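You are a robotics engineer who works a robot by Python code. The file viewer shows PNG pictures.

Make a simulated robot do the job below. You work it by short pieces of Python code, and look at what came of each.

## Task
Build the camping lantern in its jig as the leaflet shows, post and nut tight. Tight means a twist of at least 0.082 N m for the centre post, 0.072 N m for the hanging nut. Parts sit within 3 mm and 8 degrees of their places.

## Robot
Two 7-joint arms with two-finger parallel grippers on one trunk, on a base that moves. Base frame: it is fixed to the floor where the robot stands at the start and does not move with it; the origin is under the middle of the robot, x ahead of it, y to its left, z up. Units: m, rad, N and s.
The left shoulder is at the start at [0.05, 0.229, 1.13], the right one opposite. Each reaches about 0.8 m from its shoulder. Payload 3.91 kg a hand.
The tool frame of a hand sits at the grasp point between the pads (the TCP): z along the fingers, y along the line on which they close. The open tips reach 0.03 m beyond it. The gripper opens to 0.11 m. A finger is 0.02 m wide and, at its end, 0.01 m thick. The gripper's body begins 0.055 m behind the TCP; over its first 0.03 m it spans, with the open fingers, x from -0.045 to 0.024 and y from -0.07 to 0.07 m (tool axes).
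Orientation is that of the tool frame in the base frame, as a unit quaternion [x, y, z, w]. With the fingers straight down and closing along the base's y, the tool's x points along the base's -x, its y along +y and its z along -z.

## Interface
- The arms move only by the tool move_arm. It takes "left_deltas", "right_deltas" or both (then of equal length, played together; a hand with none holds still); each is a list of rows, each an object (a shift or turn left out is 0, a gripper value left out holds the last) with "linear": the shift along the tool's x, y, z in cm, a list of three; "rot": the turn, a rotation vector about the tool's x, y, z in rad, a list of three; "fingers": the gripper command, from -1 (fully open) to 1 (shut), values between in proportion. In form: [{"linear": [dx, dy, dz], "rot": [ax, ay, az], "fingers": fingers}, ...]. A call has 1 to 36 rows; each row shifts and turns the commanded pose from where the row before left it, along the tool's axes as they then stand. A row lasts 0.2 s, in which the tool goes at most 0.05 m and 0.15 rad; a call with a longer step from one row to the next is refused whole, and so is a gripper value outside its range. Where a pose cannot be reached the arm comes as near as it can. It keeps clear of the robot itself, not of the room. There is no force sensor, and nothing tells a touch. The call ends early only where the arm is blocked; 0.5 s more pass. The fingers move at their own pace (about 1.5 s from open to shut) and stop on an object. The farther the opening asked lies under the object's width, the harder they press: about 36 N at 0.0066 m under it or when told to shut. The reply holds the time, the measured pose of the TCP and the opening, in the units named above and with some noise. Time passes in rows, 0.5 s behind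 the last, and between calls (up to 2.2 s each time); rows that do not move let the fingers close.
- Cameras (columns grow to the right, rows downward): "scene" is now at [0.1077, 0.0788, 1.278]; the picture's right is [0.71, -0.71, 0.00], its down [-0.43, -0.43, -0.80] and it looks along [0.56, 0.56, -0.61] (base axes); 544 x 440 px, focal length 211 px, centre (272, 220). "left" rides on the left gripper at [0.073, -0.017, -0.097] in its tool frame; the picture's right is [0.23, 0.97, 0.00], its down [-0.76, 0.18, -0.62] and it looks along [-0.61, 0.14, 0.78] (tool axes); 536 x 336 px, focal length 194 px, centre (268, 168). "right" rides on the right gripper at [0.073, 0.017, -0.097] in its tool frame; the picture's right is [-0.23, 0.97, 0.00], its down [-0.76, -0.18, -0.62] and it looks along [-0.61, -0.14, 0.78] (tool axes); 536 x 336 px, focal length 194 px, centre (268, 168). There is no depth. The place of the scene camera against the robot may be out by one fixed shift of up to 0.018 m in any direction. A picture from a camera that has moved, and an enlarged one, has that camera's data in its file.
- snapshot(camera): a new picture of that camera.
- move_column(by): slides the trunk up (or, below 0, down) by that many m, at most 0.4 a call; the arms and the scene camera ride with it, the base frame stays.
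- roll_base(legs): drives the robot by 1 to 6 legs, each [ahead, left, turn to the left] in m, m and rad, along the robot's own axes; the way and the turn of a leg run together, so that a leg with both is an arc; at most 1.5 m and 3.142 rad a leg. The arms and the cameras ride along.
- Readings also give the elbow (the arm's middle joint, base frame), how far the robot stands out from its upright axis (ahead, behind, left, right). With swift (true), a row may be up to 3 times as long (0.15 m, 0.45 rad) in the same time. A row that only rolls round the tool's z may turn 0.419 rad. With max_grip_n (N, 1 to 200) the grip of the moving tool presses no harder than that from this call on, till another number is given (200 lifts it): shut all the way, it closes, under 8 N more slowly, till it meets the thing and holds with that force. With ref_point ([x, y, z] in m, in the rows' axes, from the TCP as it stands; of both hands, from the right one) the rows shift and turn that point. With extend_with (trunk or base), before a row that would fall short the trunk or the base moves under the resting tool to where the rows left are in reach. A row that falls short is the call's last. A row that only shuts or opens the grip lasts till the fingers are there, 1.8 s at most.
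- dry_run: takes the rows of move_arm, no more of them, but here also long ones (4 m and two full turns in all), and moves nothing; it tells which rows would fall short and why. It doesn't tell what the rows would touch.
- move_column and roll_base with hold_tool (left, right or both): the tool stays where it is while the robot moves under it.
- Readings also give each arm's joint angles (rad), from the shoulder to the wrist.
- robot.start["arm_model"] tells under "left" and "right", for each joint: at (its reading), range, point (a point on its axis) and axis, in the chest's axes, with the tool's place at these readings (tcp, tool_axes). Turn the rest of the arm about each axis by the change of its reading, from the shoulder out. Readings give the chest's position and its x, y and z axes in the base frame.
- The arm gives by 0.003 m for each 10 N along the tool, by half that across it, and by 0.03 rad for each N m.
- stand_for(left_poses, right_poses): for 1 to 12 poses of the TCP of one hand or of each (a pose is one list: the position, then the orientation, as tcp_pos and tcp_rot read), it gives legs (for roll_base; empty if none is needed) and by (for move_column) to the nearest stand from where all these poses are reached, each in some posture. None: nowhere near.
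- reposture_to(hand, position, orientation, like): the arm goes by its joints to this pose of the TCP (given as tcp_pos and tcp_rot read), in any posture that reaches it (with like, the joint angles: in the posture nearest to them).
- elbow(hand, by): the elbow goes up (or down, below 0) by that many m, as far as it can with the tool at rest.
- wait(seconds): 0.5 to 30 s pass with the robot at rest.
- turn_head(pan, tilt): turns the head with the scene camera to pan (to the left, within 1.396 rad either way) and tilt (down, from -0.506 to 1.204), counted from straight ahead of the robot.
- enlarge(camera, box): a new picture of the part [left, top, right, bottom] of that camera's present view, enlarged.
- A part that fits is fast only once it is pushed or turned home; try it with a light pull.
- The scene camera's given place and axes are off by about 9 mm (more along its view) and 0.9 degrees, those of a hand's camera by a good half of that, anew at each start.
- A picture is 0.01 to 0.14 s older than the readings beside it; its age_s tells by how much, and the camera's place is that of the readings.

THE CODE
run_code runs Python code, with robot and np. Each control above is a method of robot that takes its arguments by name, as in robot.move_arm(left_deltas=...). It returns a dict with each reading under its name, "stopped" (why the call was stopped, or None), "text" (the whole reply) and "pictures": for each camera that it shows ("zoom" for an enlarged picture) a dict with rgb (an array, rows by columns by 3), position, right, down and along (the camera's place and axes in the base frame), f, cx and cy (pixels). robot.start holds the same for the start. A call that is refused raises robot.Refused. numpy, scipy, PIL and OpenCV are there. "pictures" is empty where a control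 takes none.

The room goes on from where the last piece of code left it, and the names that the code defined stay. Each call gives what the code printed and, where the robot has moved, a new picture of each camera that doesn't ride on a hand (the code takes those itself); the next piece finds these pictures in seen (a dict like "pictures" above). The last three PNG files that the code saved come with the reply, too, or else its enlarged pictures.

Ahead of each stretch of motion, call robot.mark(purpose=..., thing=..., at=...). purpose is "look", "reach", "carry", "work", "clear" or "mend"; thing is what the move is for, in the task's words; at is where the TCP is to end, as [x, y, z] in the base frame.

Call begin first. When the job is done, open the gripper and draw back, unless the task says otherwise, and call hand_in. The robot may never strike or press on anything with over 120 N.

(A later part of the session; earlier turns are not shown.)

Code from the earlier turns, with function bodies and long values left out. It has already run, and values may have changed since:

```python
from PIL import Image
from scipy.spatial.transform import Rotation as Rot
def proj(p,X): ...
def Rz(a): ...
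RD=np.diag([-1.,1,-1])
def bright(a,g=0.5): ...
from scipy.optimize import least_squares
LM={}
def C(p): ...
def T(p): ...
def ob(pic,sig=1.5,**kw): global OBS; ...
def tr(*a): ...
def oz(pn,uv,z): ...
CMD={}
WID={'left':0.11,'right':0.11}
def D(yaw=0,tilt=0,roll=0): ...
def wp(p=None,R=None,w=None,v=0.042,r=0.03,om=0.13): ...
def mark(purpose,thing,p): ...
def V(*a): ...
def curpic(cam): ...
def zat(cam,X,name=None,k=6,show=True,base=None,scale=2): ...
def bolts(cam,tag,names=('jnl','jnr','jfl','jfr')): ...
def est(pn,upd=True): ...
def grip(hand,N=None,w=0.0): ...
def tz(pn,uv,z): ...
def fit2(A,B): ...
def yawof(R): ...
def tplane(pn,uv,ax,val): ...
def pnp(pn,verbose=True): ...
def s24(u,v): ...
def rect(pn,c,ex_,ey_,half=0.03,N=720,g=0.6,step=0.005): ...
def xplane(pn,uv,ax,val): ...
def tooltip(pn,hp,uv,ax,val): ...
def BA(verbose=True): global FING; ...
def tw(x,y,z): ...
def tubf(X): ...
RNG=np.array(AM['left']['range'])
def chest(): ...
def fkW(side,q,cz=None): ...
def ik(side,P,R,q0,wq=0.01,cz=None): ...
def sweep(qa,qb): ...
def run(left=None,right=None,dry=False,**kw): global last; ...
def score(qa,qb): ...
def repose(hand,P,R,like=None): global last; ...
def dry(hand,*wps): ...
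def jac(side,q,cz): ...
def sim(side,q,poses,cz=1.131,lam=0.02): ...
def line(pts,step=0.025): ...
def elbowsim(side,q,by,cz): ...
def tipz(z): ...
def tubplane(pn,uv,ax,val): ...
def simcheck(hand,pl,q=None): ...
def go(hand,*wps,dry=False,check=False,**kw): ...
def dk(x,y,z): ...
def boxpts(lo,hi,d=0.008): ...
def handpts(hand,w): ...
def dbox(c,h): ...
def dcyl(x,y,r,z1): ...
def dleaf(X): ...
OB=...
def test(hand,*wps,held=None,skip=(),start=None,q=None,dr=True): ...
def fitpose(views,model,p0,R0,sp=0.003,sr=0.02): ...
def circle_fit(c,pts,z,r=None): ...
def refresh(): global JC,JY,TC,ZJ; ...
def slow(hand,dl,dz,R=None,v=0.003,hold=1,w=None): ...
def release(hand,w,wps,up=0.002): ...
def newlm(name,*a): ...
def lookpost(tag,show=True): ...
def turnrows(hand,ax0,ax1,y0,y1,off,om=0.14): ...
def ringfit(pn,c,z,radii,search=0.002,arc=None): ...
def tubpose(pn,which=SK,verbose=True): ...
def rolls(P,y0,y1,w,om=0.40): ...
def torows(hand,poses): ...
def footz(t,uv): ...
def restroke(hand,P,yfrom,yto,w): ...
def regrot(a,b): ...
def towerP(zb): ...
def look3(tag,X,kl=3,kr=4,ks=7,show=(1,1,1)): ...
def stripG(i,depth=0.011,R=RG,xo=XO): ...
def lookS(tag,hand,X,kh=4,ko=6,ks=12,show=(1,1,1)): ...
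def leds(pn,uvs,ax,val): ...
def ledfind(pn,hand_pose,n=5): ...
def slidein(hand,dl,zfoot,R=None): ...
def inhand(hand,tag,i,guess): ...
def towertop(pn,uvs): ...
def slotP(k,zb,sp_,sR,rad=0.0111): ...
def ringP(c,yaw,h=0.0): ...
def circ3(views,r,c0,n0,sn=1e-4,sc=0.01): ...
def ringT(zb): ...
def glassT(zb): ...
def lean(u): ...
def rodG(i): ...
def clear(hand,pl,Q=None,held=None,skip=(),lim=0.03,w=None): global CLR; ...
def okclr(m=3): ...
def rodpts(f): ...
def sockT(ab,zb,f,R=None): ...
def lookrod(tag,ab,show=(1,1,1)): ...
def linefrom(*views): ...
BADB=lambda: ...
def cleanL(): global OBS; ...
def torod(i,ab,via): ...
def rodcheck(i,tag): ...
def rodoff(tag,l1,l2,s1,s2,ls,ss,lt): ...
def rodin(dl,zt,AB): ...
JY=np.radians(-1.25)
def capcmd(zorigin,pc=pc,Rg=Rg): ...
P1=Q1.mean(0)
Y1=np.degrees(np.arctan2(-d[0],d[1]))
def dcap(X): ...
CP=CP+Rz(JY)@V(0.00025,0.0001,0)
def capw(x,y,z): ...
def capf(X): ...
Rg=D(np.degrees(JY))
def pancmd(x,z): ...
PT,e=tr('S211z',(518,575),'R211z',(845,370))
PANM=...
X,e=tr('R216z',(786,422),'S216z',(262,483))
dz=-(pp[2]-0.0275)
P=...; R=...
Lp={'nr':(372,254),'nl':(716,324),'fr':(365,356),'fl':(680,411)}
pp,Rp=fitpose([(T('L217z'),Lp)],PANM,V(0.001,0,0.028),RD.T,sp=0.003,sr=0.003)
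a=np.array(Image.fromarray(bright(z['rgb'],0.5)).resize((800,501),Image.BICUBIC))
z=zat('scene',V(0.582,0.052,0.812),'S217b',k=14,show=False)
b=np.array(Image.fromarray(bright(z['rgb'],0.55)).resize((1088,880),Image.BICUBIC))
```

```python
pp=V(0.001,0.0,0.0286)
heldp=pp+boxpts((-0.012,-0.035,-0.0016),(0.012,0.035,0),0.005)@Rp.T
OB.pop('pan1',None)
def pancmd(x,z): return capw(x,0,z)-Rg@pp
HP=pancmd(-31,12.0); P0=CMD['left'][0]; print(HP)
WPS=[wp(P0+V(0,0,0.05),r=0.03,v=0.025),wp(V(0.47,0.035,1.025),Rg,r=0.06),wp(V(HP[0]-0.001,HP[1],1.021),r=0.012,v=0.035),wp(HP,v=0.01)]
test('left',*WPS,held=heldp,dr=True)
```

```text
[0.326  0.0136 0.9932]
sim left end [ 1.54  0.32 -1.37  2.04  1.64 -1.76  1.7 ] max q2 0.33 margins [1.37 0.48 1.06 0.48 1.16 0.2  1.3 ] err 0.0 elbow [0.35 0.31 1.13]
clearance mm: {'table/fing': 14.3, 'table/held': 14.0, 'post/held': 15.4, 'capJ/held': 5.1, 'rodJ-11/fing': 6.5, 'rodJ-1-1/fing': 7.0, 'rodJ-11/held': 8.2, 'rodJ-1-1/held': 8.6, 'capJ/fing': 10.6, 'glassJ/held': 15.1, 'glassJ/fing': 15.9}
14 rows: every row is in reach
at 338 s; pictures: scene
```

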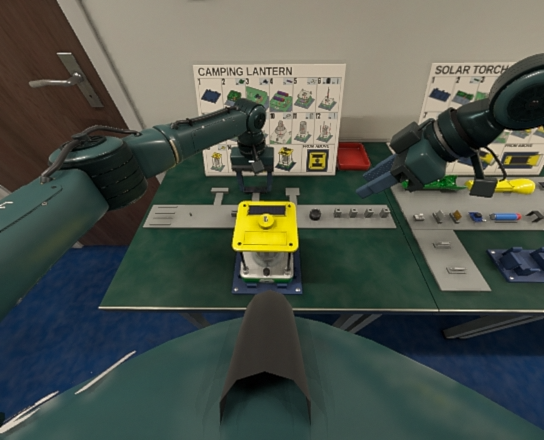

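```python
mark('carry','solar panel',pancmd(-31,4.0))
go('left',*WPS)
P,R=lookS('218','left',capw(-31,0,5),kh=1.8,ko=5,ks=8)
```

```text
left t 340.9 P [0.326  0.0122 0.993 ] err mm [ 0.1 -1.4 -0.2] rot err [-0.0004 -0.002   0.0004] w 0.0694 q [1.621, 0.326, -1.449, 2.037, 1.674, -1.674, 1.695] elbow [0.349 0.309 1.152] chest z 1.1333
left bolts {'jnl': [0.9, -0.56, 5255], 'jnr': [0.72, -0.62, 5110]}
left actual [0.3254 0.0125 0.9925] actual-cmd mm [-0.58 -1.13 -0.76] rot [ 0.0018 -0.0013 -0.0013]
right bolts {'jfr': [0.47, 0.84, 5184]}
scene bolts {'jnl': [-0.09, -0.13, 5507], 'jnr': [-0.14, -0.07, 5390]}
at 341 s; pictures: scene, L218z.png, R218z.png, S218z.png
```

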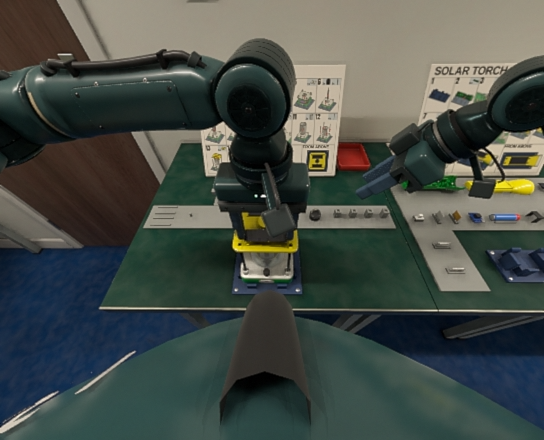

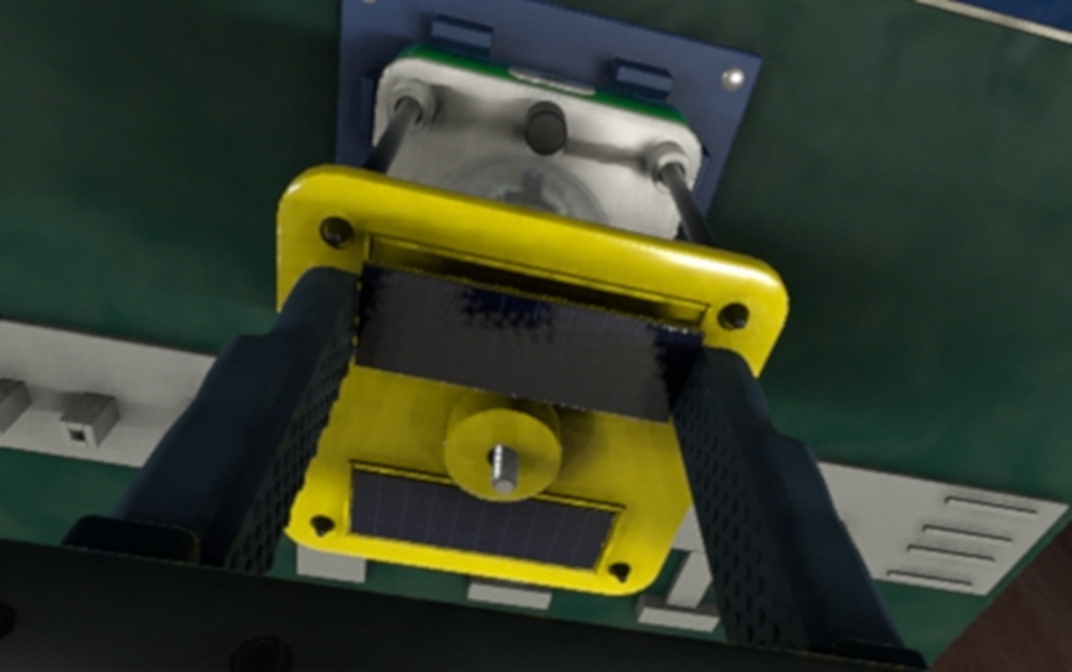

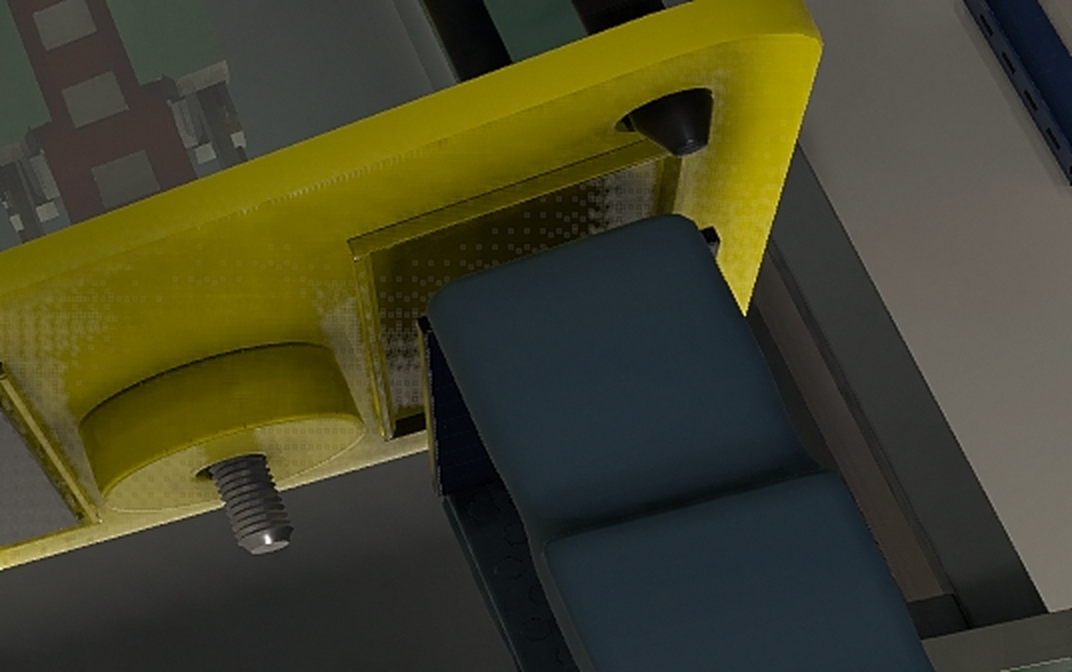

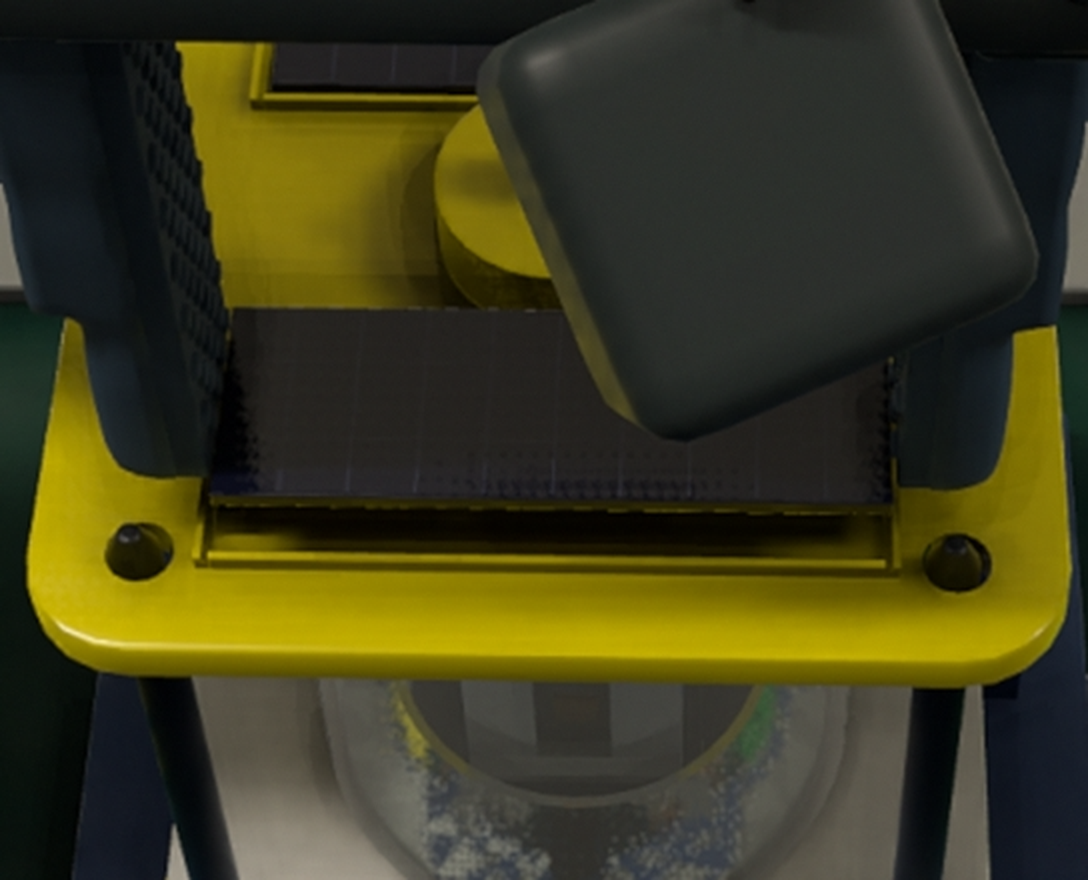

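```python
PANM={'nr':(-0.0119,-0.0349,0),'nl':(-0.0119,0.0349,0),'fr':(0.0119,-0.0349,0),'fl':(0.0119,0.0349,0),'frb':(0.0119,-0.0349,-0.0016),'nrb':(-0.0119,-0.0349,-0.0016)}
pa,Ra=fitpose([(C('S218z'),{'fl':(234,309),'nl':(211,495),'nr':(891,506)}),(C('R218z'),{'nr':(720,241),'nrb':(714,227),'frb':(416,320),'fl':(442,496)})],PANM,P+R@pp,R@Rp,sp=0.003,sr=0.006)
print('S+R',capf(pa),Rot.from_matrix(Rz(JY).T@Ra).as_rotvec())
for k,(a,b) in {'hnl':(-43,43),'hnr':(-43,-43),'hfl':(43,43),'hfr':(43,-43)}.items(): LM[k]=capw(a,b,0)
ob('L218z',2.5,postT=(504,483),hnr=(336,232),hnl=(734,317)); pnp('L218z'); P,R=est('L218z')
print('L',capf(P+R@pp),Rot.from_matrix(Rz(JY).T@R@Rp).as_rotvec())
print('check',capf(oz('S218z',(139,551),CP[2])),capf(oz('S218z',(957,563),CP[2])),capf(oz('R218z',(347,240),CP[2])))
```

```text
fit max res 1.2 shift [0.03 0.11 0.4 ] rot [-0.0019  0.0021  0.0017]
S+R [-31.5   -0.97  11.63] [-0.0014  0.001   0.0027]
pnp ('left', 340.9) 5 pts [-0.0006  0.0007  0.0002 -0.0001  0.0006  0.0002] max res 1.1
left actual [0.3254 0.0127 0.9928] actual-cmd mm [-0.51 -1.   -0.44] rot [ 0.0015 -0.001  -0.0013]
L [-31.46  -0.97  11.56] [ 0.0003 -0.0008  0.0011]
check [-42.96  42.7    0.  ] [-42.94 -43.07   0.  ] [-16.68 -38.13   0.  ]
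at 341 s; pictures: none, as the robot has not moved
```

```python
slow('left',(0.45,0.55),-6.6)
P,R=lookS('219','left',capw(-31,0,5),kh=1.8,ko=5,ks=8,show=(0,1,1))
```

```text
left t 341.9 P [0.3255 0.0145 0.9852] err mm [-0.9  0.3 -1.4] rot err [-0.0004 -0.002   0.0004] w 0.0694 q [1.609, 0.332, -1.459, 2.042, 1.658, -1.665, 1.695] elbow [0.347 0.308 1.148] chest z 1.1332
left bolts {'jnl': [-0.04, -0.7, 5240], 'jnr': [0.04, -0.82, 5110]}
left actual [0.3251 0.014  0.9862] actual-cmd mm [-1.32 -0.25 -0.45] rot [ 0.0007 -0.0022 -0.0001]
right bolts {'jfr': [0.5, 0.84, 5216]}
scene bolts {'jnl': [-0.13, -0.21, 5528], 'jnr': [-0.22, -0.12, 5391]}
at 342 s; pictures: scene, R219z.png, S219z.png
```

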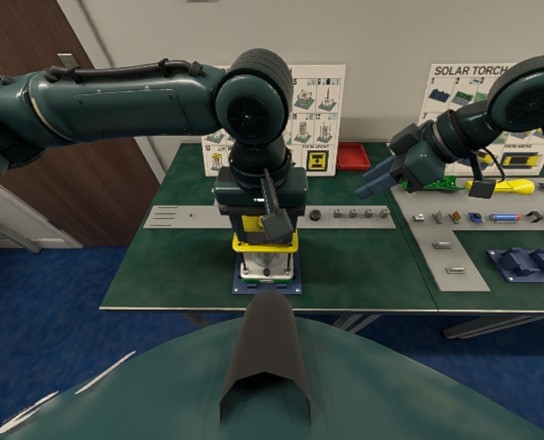

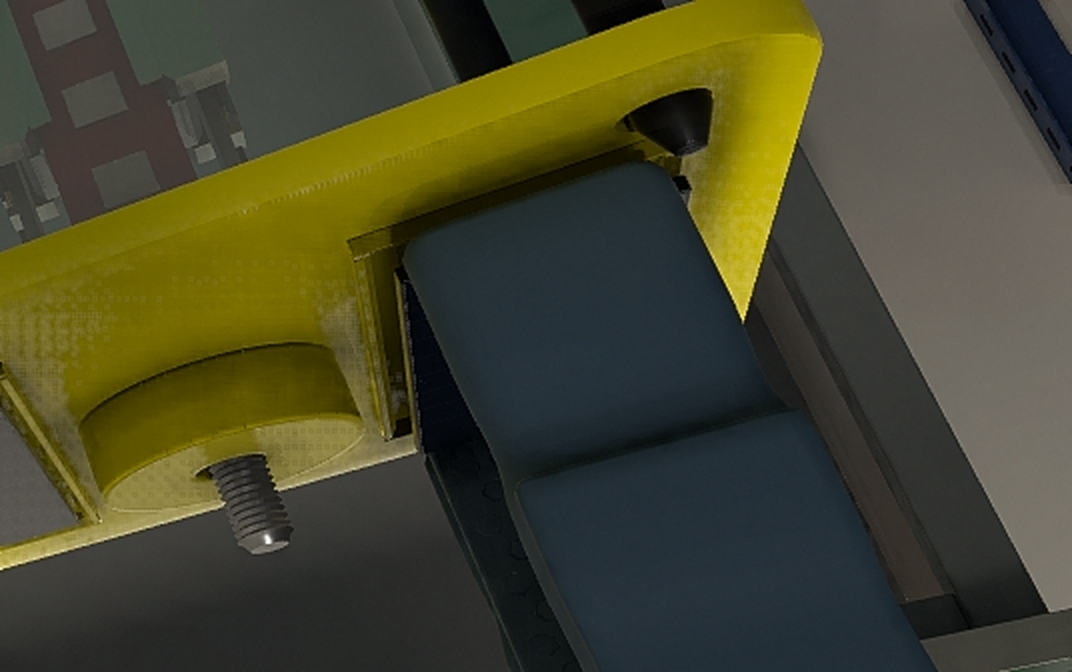

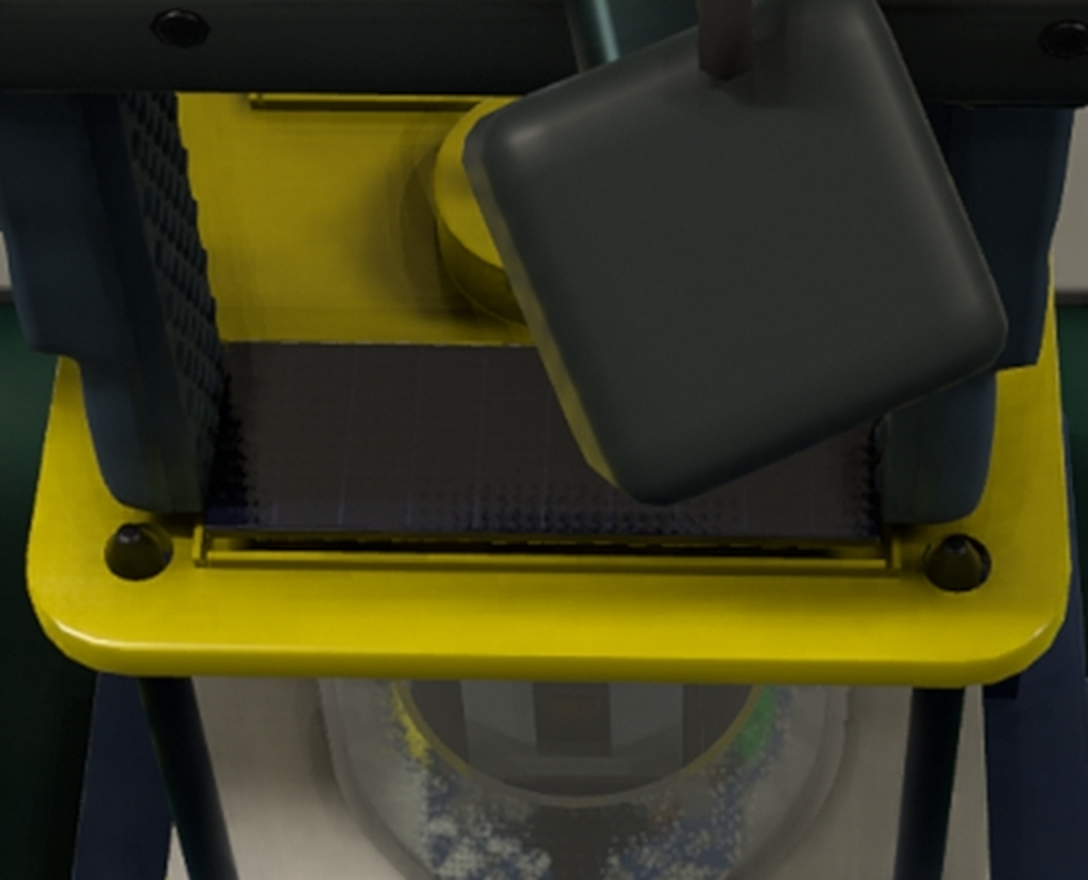

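```python
pa,Ra=fitpose([(C('S219z'),{'fl':(228,342),'nl':(205,527),'nr':(880,538)}),(C('R219z'),{'nr':(692,189),'nrb':(686,176),'frb':(396,272),'fl':(423,453)})],PANM,P+R@pp,R@Rp,sp=0.003,sr=0.006)
print('S+R',capf(pa),Rot.from_matrix(Rz(JY).T@Ra).as_rotvec(), capf(P+R@pp))
```

```text
fit max res 1.3 shift [ 0.29 -0.17  0.39] rot [-0.0025  0.0016 -0.0007]
S+R [-31.52   0.14   5.33] [-0.003  -0.0004  0.0015] [-31.81   0.31   4.95]
at 342 s; pictures: none, as the robot has not moved
```

```python
P0,R0=CMD['left']; Pn=P0+V(0.0005,-0.00015,-0.0016)
run(left=[(Pn,R0,0.0),(Pn,R0,0.0),(Pn,R0,0.0),(Pn,R0,0.0755)])
P,R=lookS('220','left',capw(-31,0,5),kh=1.8,ko=5,ks=8,show=(1,1,1))
```

```text
left t 343.0 P [0.3251 0.0134 0.9859] err mm [-1.8 -0.6  0.9] rot err [-0.0004 -0.002   0.0004] w 0.0753 q [1.607, 0.332, -1.463, 2.044, 1.655, -1.663, 1.695] elbow [0.351 0.314 1.144] chest z 1.1332
left bolts {'jnl': [0.16, -1.18, 5298], 'jnr': [-0.01, -1.53, 5128]}
left actual [0.3253 0.0139 0.9848] actual-cmd mm [-1.62 -0.12 -0.27] rot [ 0.0003 -0.0008 -0.0015]
right bolts {'jfr': [0.45, 0.83, 5201]}
scene bolts {'jnl': [-0.09, -0.12, 5511], 'jnr': [-0.16, -0.05, 5393]}
at 343 s; pictures: scene, L220z.png, R220z.png, S220z.png
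```

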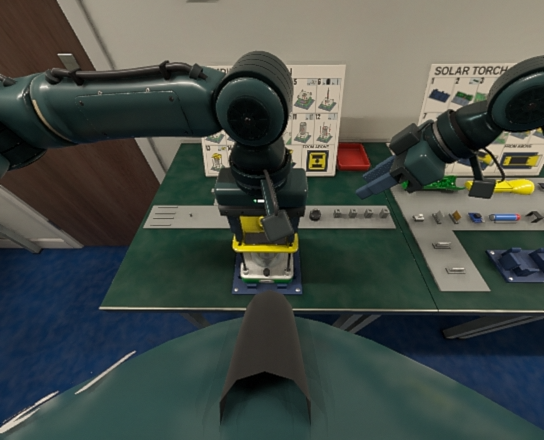

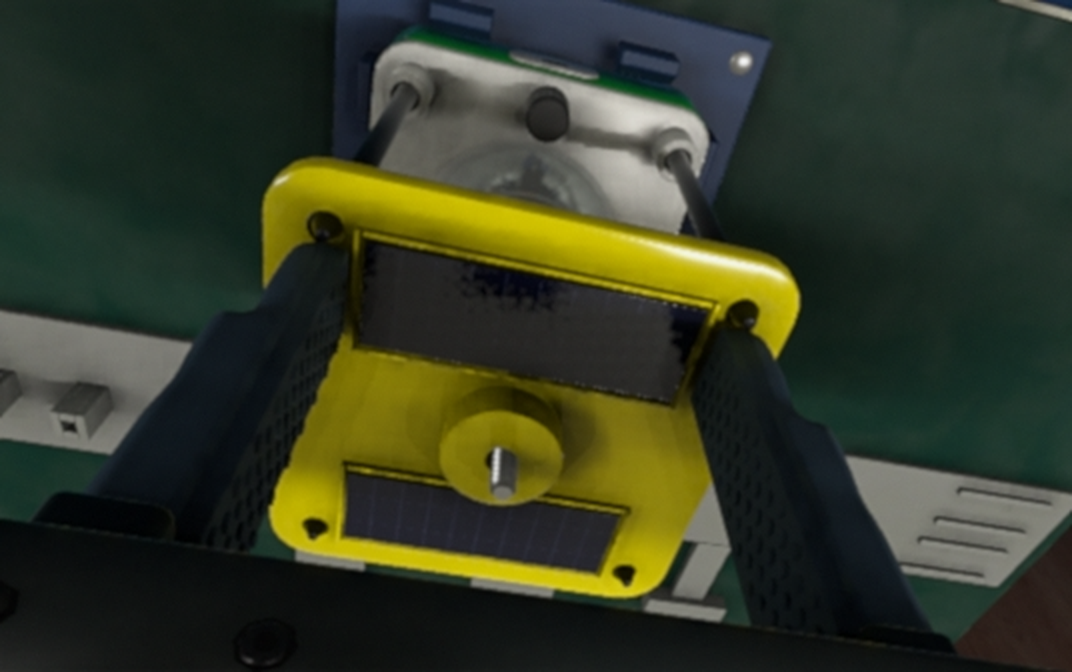

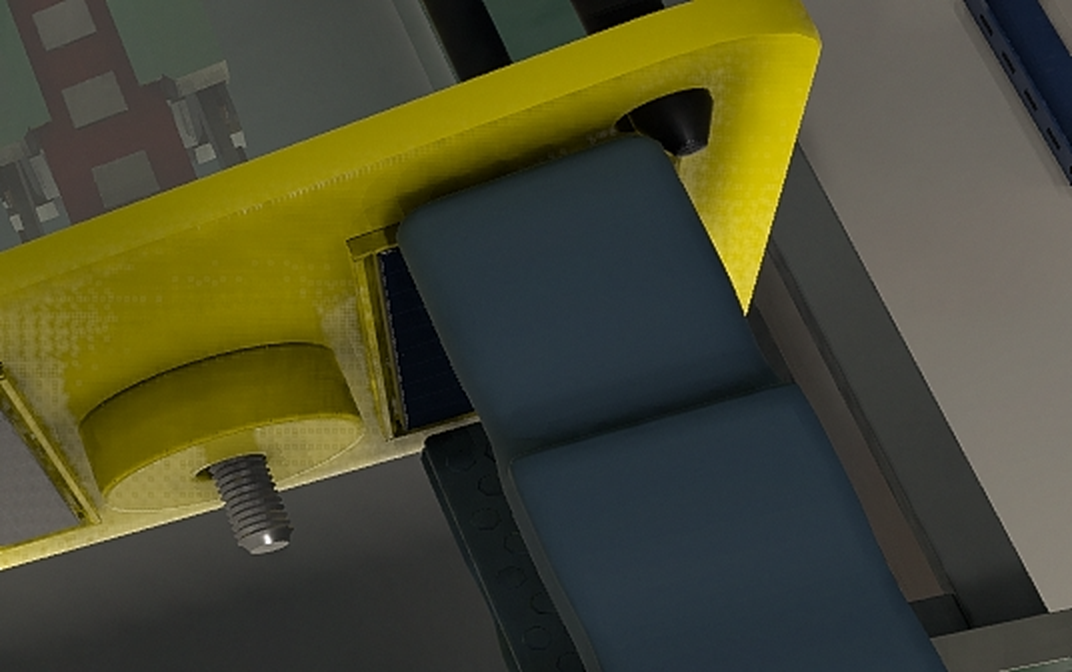

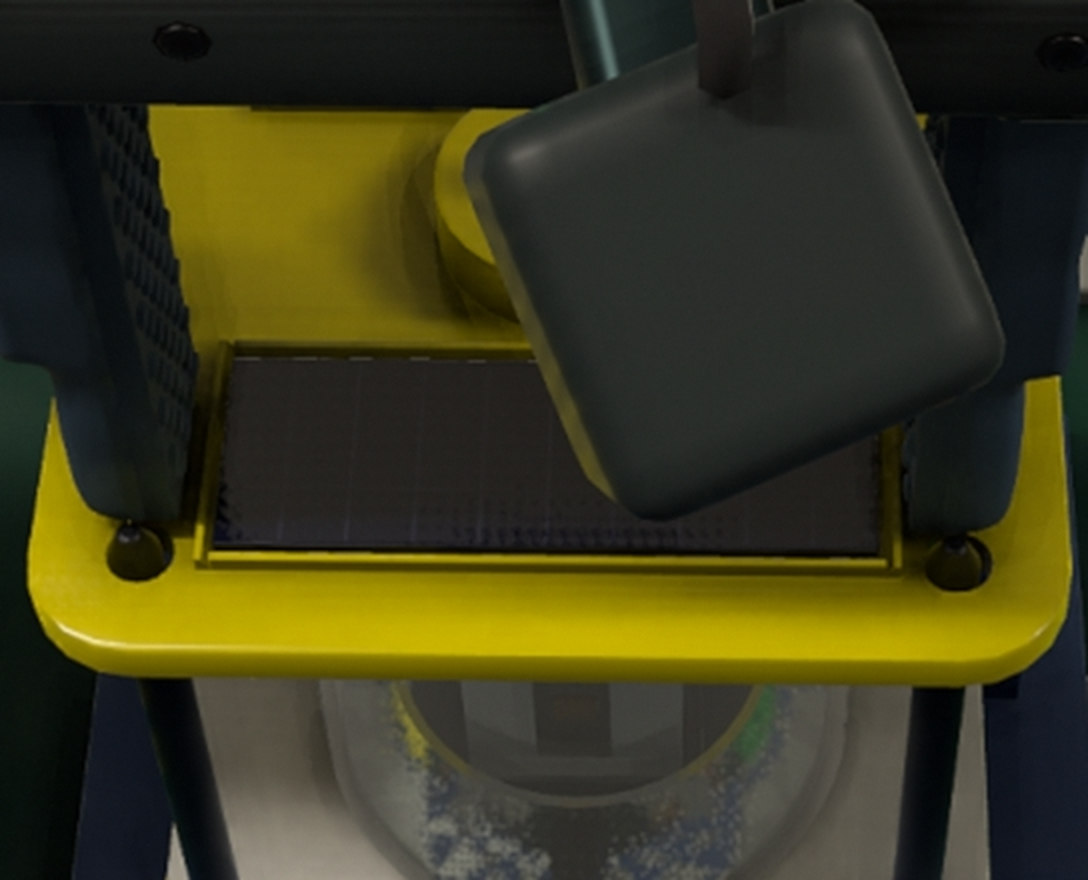

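```python
NUT=V(0.494,-0.1115,0.82)
for cam,k in (('scene',24),('right',7)):
    z=zat(cam,NUT,cam[0].upper()+'221n',k=k,show=False)
    H,Wd=z['rgb'].shape[:2]
    Image.fromarray(bright(z['rgb'],0.55)).resize((Wd*2,H*2),Image.BICUBIC).save(cam[0]+'n.png')
```

```text
at 343 s; pictures: sn.png, rn.png
```

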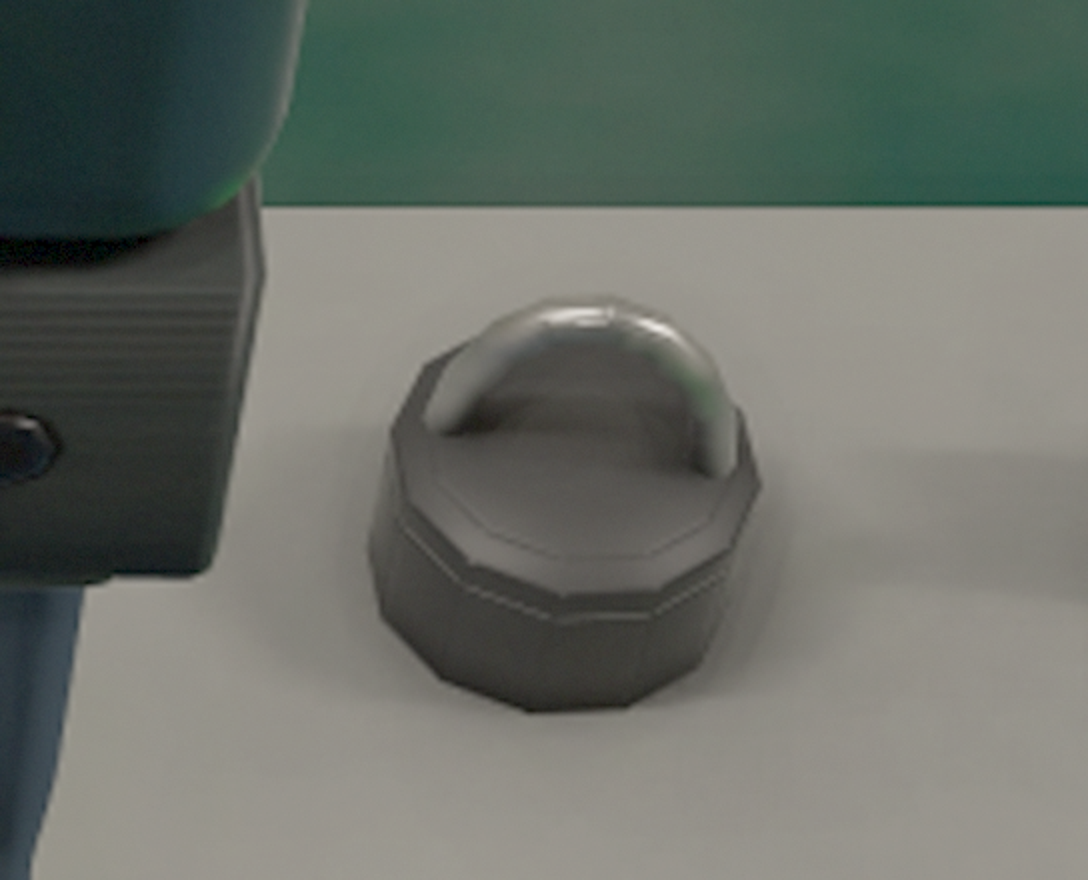

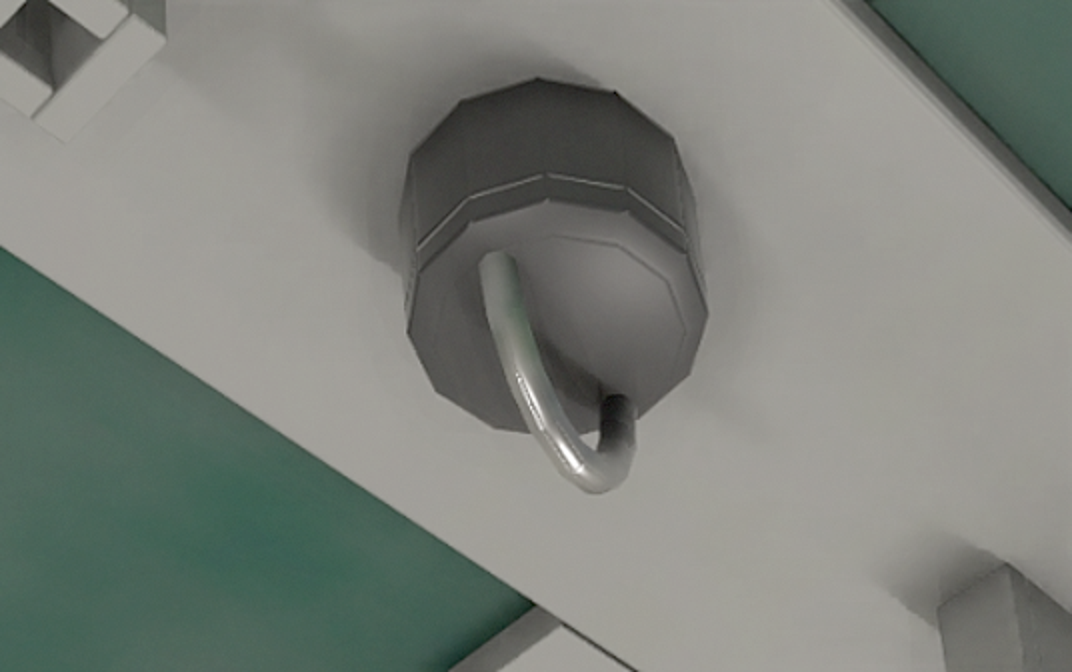

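```python
Rb_=[(410,157),(461,101),(538,78),(616,92),(675,139)];Rt_=[(420,270),(472,222),(549,200),(627,210),(686,253),(708,313),(691,375),(640,418),(497,429),(437,393),(407,333)]
Sb_=[(381,618),(442,682),(530,713),(628,708),(701,665)];St_=[(390,430),(405,497),(470,562),(562,594),(657,590),(730,548),(761,485),(742,410)]
def nutfit(sets,x0,free=(1,1,1,1,1,1)):
    "sets: (camera,pts,level 0/1); x=cx,cy,z0,h,r,phi"
    x0=np.array(x0,float);fr=np.array(free,bool)
    def res(d):
        x=x0.copy();x[fr]+=d;e=[]
        a=x[5]+np.arange(12)*np.pi/6
        for c,pts,l in sets:
            U=proj(c,np.stack([x[0]+x[4]*np.cos(a),x[1]+x[4]*np.sin(a),np.full(12,x[2]+l*x[3])],1))*2
            for uv in pts:
                dd=U-V(*uv);e+=list(dd[np.argmin((dd*dd).sum(1))]/(c['f']/1000))
        return np.array(e)
    s=least_squares(res,np.zeros(fr.sum()),x_scale=0.001);x=x0.copy();x[fr]+=s.x;return x,np.abs(s.fun).max().round(1),s.cost
sets=[(C('R221n'),Rb_,0),(C('R221n'),Rt_,1),(C('S221n'),Sb_,0),(C('S221n'),St_,1)]
best=min((nutfit(sets,[0.494,-0.1115,0.805,h,0.0145,np.radians(a)]) for a in (0,10,20) for h in (0.014,0.018)),key=lambda t:t[2]);print(best,np.degrees(best[0][5]))
NF=best[0]
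for a,b in [((497,262),(716,470)),((617,403),(446,425))]: print(tr('R221n',a,'S221n',b))
print(tr('R221n',(585,478),'S221n',(595,312)))
```

```text
(array([ 0.49  , -0.1125,  0.8067,  0.0156,  0.0154,  0.3165]), np.float64(1.8), np.float64(20.841012804714715)) 18.131516772639916
(array([ 0.4875, -0.1236,  0.8238]), 0.14)
(array([ 0.4925, -0.1018,  0.8236]), 0.09)
(array([ 0.4897, -0.1111,  0.8413]), 0.13)
at 343 s; pictures: none, as the robot has not moved
```

```python
NC=V(NF[0],NF[1],NF[2]); NY=np.degrees(NF[5])-15
OB['nut']=lambda X:np.minimum(dcyl(NC[0],NC[1],0.0154,0.824)(X),dcyl(NC[0],NC[1],0.0129,0.843)(X))
P0=CMD['left'][0]
PARKL2=V(0.42,0.215,0.99); LPK2=D(-60,36)
WL=[wp(P0+V(0.0015,0,0.036),v=0.02,r=0.014),wp(V(0.35,0.11,1.035),D(-22,10),w=0.06,r=0.05),wp(PARKL2,LPK2,w=0.045)]
qL,_=test('left',*WL)
HN=V(NC[0],NC[1],NC[2]+0.002+0.0303+0.024)
WR=[wp(V(NC[0]-0.012,NC[1]-0.012,0.93),D(NY+120,6),w=0.046,r=0.04,om=0.145),wp(HN,D(NY+150),w=0.046,v=0.025,om=0.145)]
qR,st=test('right',*WR)
AX=V(PT[0],PT[1],CP[2]+0.0101+0.002+0.0303)
print(AX)
G=(HN-V(0,0,0.024),D(NY+150))
WC=[wp(G[0]+V(0,0,0.07),r=0.04),wp(V(0.42,-0.045,1.035),D(NY+205),r=0.05,om=0.145),wp(AX+V(0,0,0.03),D(NY+235),r=0.01,om=0.145),wp(AX+V(0,0,0.016),D(NY+240),v=0.01)]
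WID_=dict(WID);WID['right']=0.03
heldn=boxpts((-0.0154,-0.0154,0.016),(0.0154,0.0154,0.0323),0.005)
q2,st=test('right',*WC,start=G,q=qR,held=heldn,skip=('nut',));WID.update(WID_)
q3,e,Q=simcheck('right',rolls(AX,NY+240,NY-60,0.03),q2)
print(RNG)
```

```text
sim left end [ 1.31  1.29 -1.24  2.15  1.69 -1.06 -0.23] max q2 1.29 margins [1.3  0.73 1.13 0.22 1.13 0.29 1.32] err 0.0 elbow [0.15 0.52 1.11]
clearance mm: {'glassJ/fing': 12.6, 'rodJ-11/fing': 3.2, 'rodJ-1-1/fing': 3.9, 'capJ/fing': 6.3, 'post/fing': 25.1}
12 rows: every row is in reach
sim right end [ 1.31  0.5  -1.45  1.56  1.34 -1.56 -1.63] max q2 1.1 margins [1.61 0.91 1.11 0.4  1.25 0.36 1.37] err 0.0 elbow [ 0.32 -0.36  1.06]
clearance mm: {'nut/fing': 7.6, 'tray/fing': 22.0}
13 rows: every row is in reach
[0.3554 0.0135 0.995 ]
sim right end [ 1.55  0.22 -1.33  1.86  1.62 -1.8  -2.6 ] max q2 0.51 margins [1.39 0.62 1.11 0.65 1.21 0.17 0.4 ] err 0.0 elbow [ 0.36 -0.28  1.13]
clearance mm: {'tray/fing': 2.1, 'table/fing': 12.1, 'tray/held': -0.2, 'table/held': 9.8, 'capJ/fing': 18.3, 'capJ/held': 16.0, 'rodJ1-1/fing': 27.9, 'rodJ1-1/held': 28.5, 'post/fing': 13.9, 'post/held': 4.9}
sim right end [ 1.57  0.24 -1.4   1.87  1.62 -1.73  2.63] max q2 0.24 margins [1.4  0.63 1.16 0.64 1.24 0.23 0.37] err 0.0 elbow [ 0.36 -0.28  1.14]
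[[-1.1519  2.9671]
 [-0.4014  2.5656]
 [-2.5656  2.5656]
 [ 0.0349  2.5133]
 [-2.8623  2.8623]
 [-2.0071  2.0071]
 [-3.002   3.002 ]]
at 343 s; pictures: scene
```

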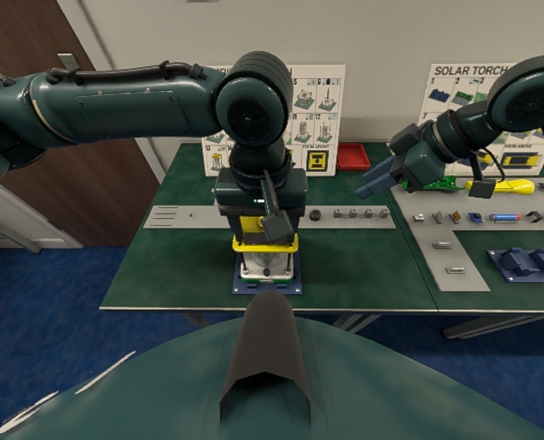

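```python
mark('clear','solar panel',PARKL2)
go('left',*WL)
zat('right',capw(0,0,5),'R222c',k=3.6)
mark('reach','hanging nut',G[0])
go('right',*WR)
zat('right',NC+V(0,0,0.015),'R222z',k=3); est('R222z')
zat('left',capw(0,0,5),'L222c',k=3.6); bolts('left','L222')
```

```text
left t 345.9 P [0.4186 0.2158 0.9911] err mm [-1.4  0.8  1.1] rot err [ 0.0054 -0.0038 -0.0003] w 0.0457 q [1.347, 1.297, -1.267, 2.155, 1.698, -1.065, -0.227] elbow [0.151 0.524 1.11 ] chest z 1.1286
right t 349.0 P [ 0.4884 -0.111   0.8605] err mm [-1.6  1.5 -2.5] rot err [-0.001   0.0027  0.007 ] w 0.0464 q [1.309, 0.506, -1.45, 1.562, 1.342, -1.56, -1.634] elbow [ 0.319 -0.36   1.057] chest z 1.1284
right actual [ 0.488  -0.1104  0.8612] actual-cmd mm [-2.04  2.07 -1.81] rot [ 0.0006 -0.0002  0.006 ]
left bolts {'jfl': [-0.22, -0.25, 5379]}
at 349 s; pictures: scene, R222c.png, R222z.png, L222c.png
```

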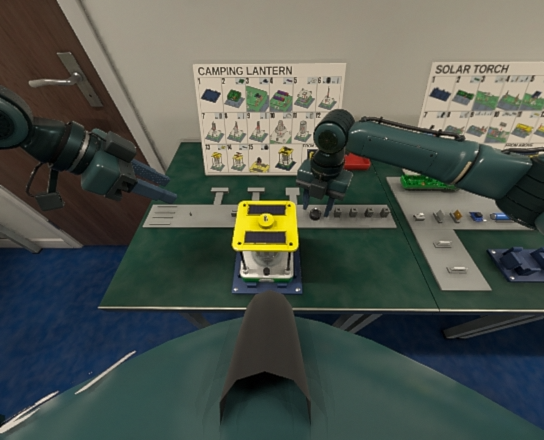

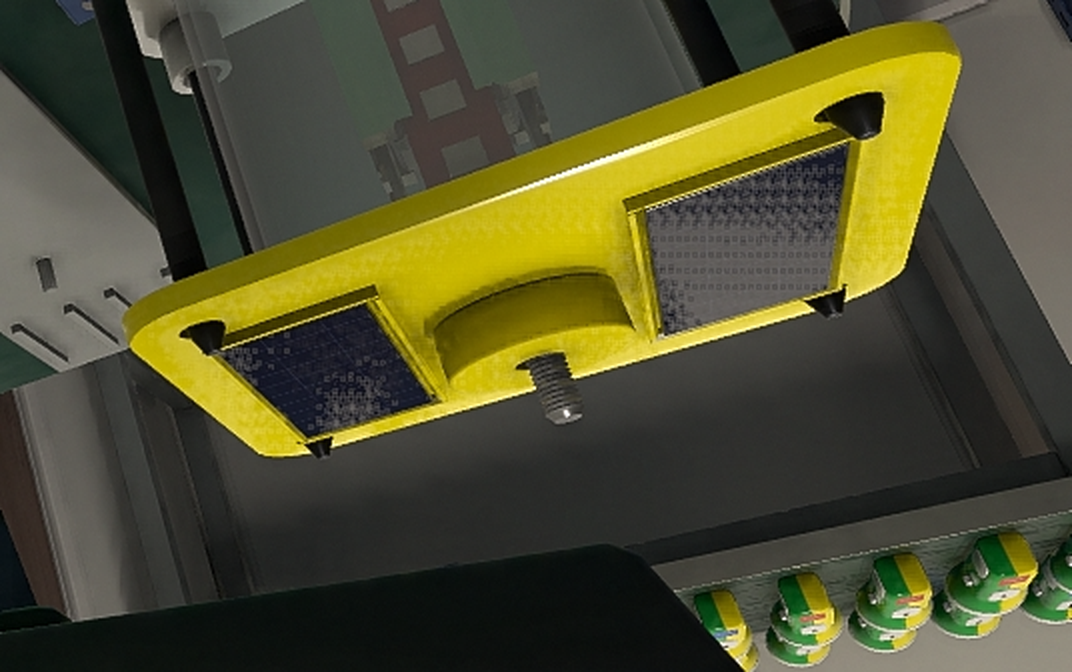

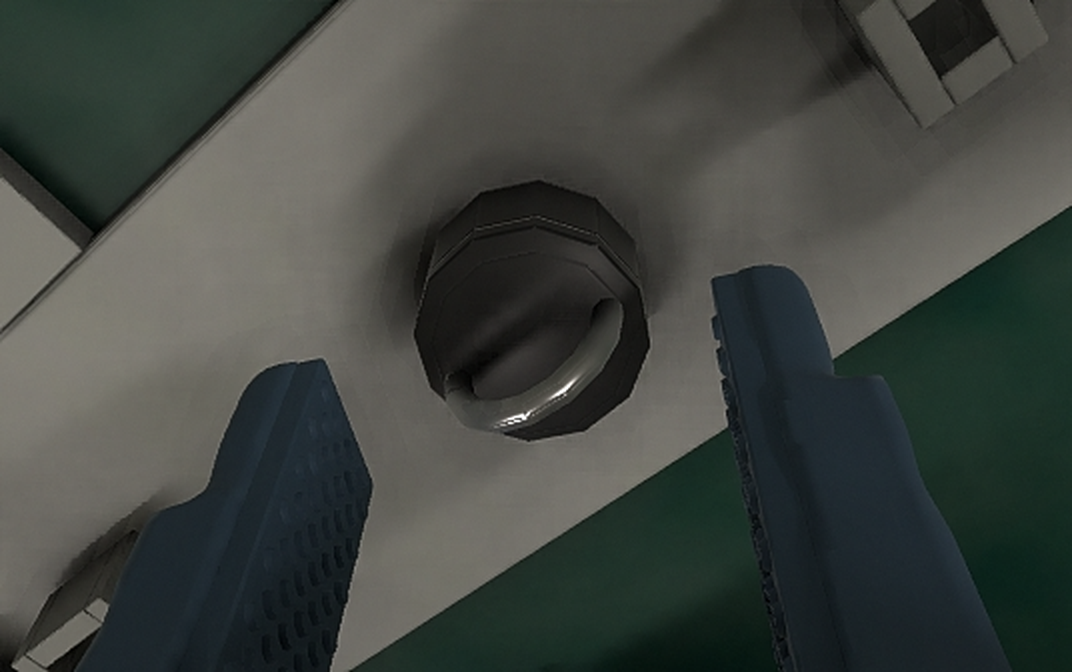

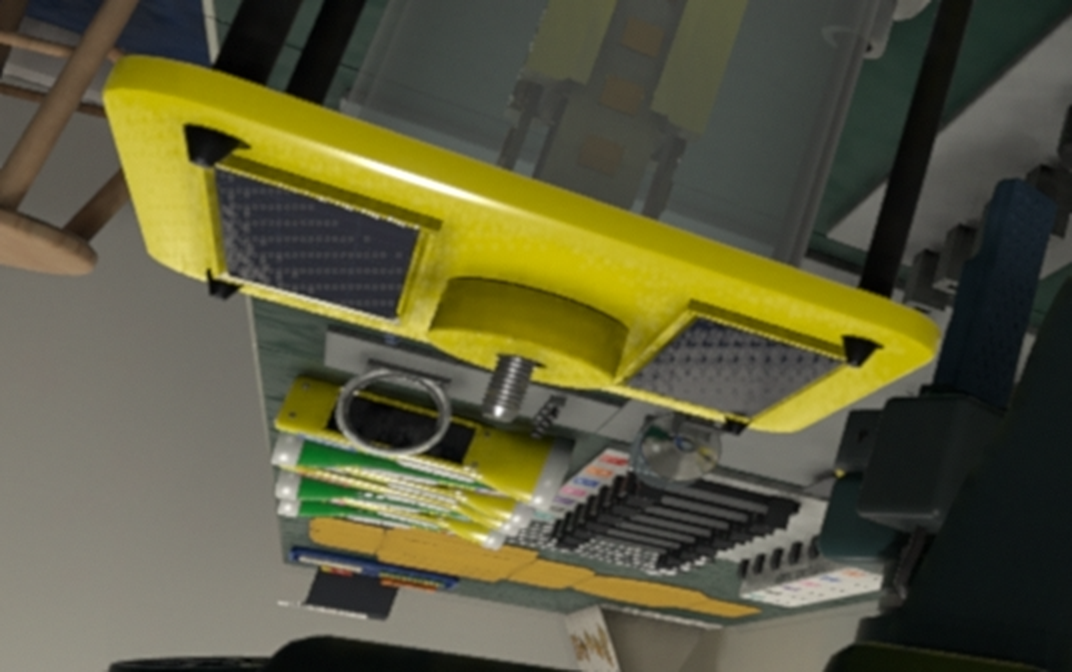

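```python
Rt2=[(429,280),(476,240),(537,227),(597,242),(638,284),(650,342),(630,397),(585,431),(529,441),(415,334),(431,388)];Rb2=[(442,232),(483,193),(539,181),(596,198),(634,241)]
P,R=est('R222z')
x,e,c=nutfit([(C('R222z'),Rt2,1),(C('R222z'),Rb2,0),(C('S221n'),Sb_,0),(C('S221n'),St_,1),(C('R221n'),Rb_,0),(C('R221n'),Rt_,1)],NF);print(x,e,np.degrees(x[5]))
x1,e,c=nutfit([(C('R222z'),Rt2,1),(C('R222z'),Rb2,0)],x,free=(1,1,1,0,0,1));print(x1,e,np.degrees(x1[5]))
x2,e,c=nutfit([(C('R222z'),Rt2,1),(C('R222z'),Rb2,0)],x,free=(1,1,0,1,1,1));print(x2,e,np.degrees(x2[5]))
print('offset world mm',((x2[:3]-P)*1000).round(2))
```

```text
right actual [ 0.488  -0.1104  0.8612] actual-cmd mm [-2.04  2.07 -1.81] rot [ 0.0006 -0.0002  0.006 ]
[ 0.4899 -0.112   0.8066  0.0156  0.0153  0.3232] 5.8 18.516511765479464
[ 0.4899 -0.1118  0.8066  0.0156  0.0153  0.3194] 8.3 18.30278517520518
[ 0.4899 -0.1118  0.8066  0.0154  0.0153  0.3194] 8.0 18.299780280683784
offset world mm [  1.91  -1.31 -54.56]
at 349 s; pictures: none, as the robot has not moved
```

```python
NF=x2.copy();NY=np.degrees(NF[5])-15
slow('right',(1.4,-1.1),-22.6,R=D(NY+150-0.2),v=0.008,hold=0,w=0.040)
grip('right',10)
zat('right',NC+V(0,0,0.015),'R223z',k=3); est('R223z')
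```

```text
right t 350.1 P [ 0.4917 -0.1139  0.8377] err mm [ 0.3 -0.3 -2.7] rot err [-0.001   0.0027  0.0075] w 0.04 q [1.272, 0.496, -1.466, 1.527, 1.312, -1.522, -1.656] elbow [ 0.321 -0.359  1.05 ] chest z 1.1284
right t 351.2 P [ 0.4915 -0.114   0.8382] err mm [ 0.1 -0.4 -2.2] rot err [ 0.0008  0.0018 -0.0005] w 0.0301 q [1.272, 0.497, -1.464, 1.527, 1.312, -1.524, -1.649] elbow [ 0.317 -0.359  1.046] chest z 1.1284
right actual [ 0.4909 -0.1133  0.8385] actual-cmd mm [-0.46  0.33 -1.82] rot [-0.0013  0.0027  0.0007]
at 351 s; pictures: scene, R223z.png
```

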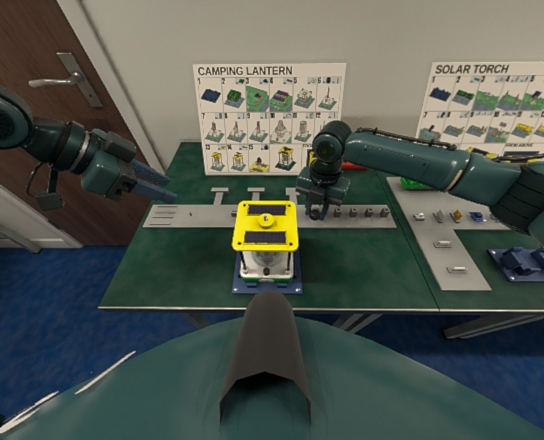

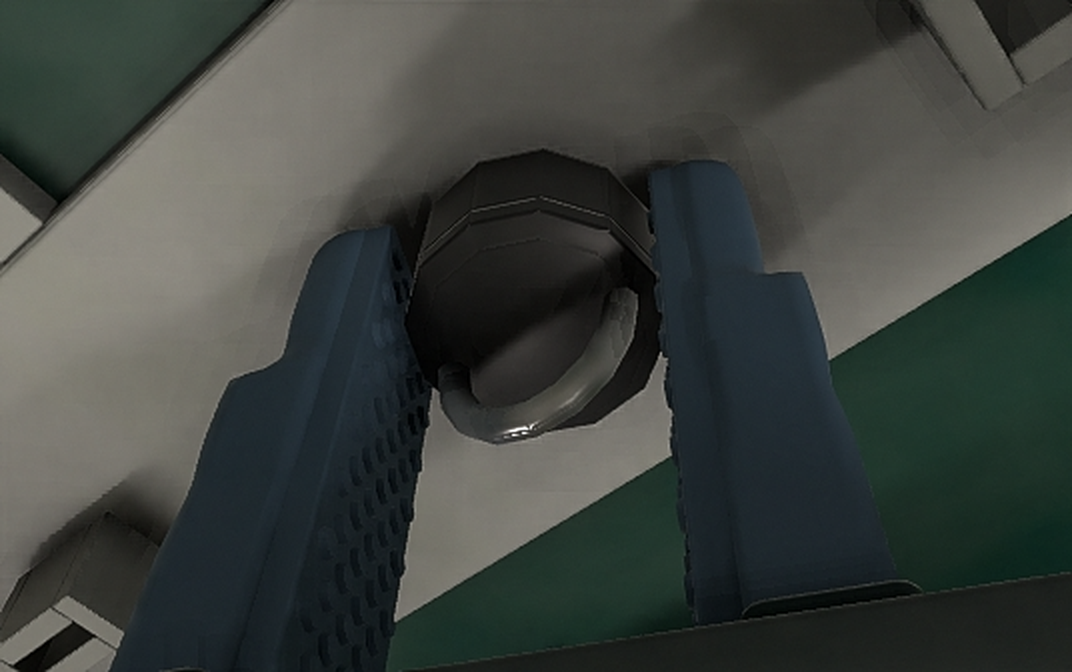

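```python
Rt3=[(417,268),(469,224),(541,211),(610,228),(656,275),(645,391),(594,423)];Rb3=[(431,205),(478,163),(543,150),(606,166),(649,213)]
def nuttool(pn,Rt,Rb,x0=(0,0,0.032,-0.0155,0.0153,np.radians(15))):
    x,e,c=nutfit([(T(pn),Rt,1),(T(pn),Rb,0)],x0,free=(1,1,1,0,0,1)); print('nut in tool mm',(x[:3]*1000).round(2),'vertex deg',np.degrees(x[5]).round(2),'res',e); return x
xn=nuttool('R223z',Rt3,Rb3)
pn_=xn[:3].copy()
P0=CMD['right'][0]; OB.pop('nut')
YS=NY+240
def nutcmd(zb,yaw): return V(PT[0],PT[1],CP[2]+zb/1000)-D(yaw)@pn_
HP=nutcmd(27.0,YS); print(HP)
WC=[wp(P0+V(0,0,0.07),r=0.03,v=0.035),wp(V(0.42,-0.045,1.035),D(NY+210),r=0.05,om=0.145),wp(HP+V(0.004,-0.003,0.014),D(YS-3),r=0.01,om=0.145,v=0.035),wp(HP,D(YS),v=0.008)]
heldn=pn_+boxpts((-0.0154,-0.0154,-0.016),(0.0154,0.0154,0),0.005)
test('right',*WC,held=heldn,skip=('tray','table'))
```

```text
nut in tool mm [ 0.36  0.14 30.72] vertex deg 15.13 res 3.7
[0.3551 0.0133 1.0104]
sim right end [ 1.55  0.22 -1.32  1.86  1.62 -1.81 -2.6 ] max q2 0.51 margins [1.38 0.62 1.12 0.65 1.21 0.16 0.4 ] err 0.0 elbow [ 0.36 -0.28  1.13]
clearance mm: {'capJ/fing': 17.6, 'capJ/held': 16.9, 'rodJ1-1/fing': 27.0, 'post/fing': 14.1, 'post/held': 5.8}
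16 rows: every row is in reach
at 351 s; pictures: scene
```

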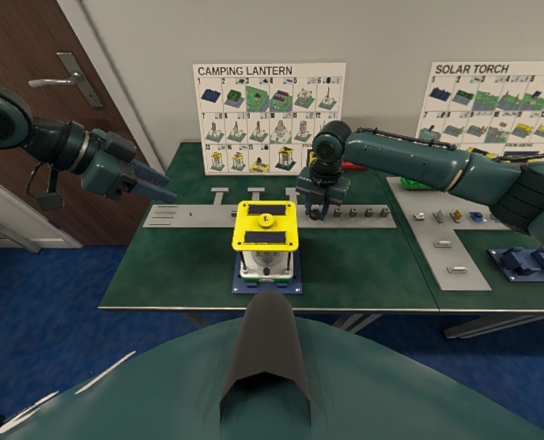

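```python
HP=nutcmd(29.0,YS)
WC=[wp(P0+V(0,0,0.07),r=0.03,v=0.035),wp(V(0.42,-0.045,1.035),D(NY+210),r=0.05,om=0.145),wp(HP+V(0.004,-0.003,0.012),D(YS-3),r=0.01,om=0.145,v=0.035),wp(HP,D(YS),v=0.008)]
mark('carry','hanging nut',nutcmd(14,YS))
go('right',*WC)
P,R=lookS('224','right',capw(0,0,22),kh=1.9,ko=7,ks=8)
```

```text
right t 354.8 P [0.3544 0.0161 1.0104] err mm [-0.7  2.8 -2. ] rot err [0.0031 0.0032 0.0028] w 0.0299 q [1.646, 0.243, -1.424, 1.862, 1.691, -1.705, -2.613] elbow [ 0.355 -0.285  1.155] chest z 1.1324
right bolts {'jnl': [0.32, 2.21, 4912]}
right actual [0.3547 0.0144 1.0111] actual-cmd mm [-0.42  1.15 -1.29] rot [0.0024 0.0036 0.0008]
left bolts {'jfl': [-0.19, -0.4, 5388]}
scene bolts {'jnl': [-0.14, -0.16, 5590], 'jnr': [-0.18, -0.13, 5422]}
at 355 s; pictures: scene, R224z.png, L224z.png, S224z.png
```

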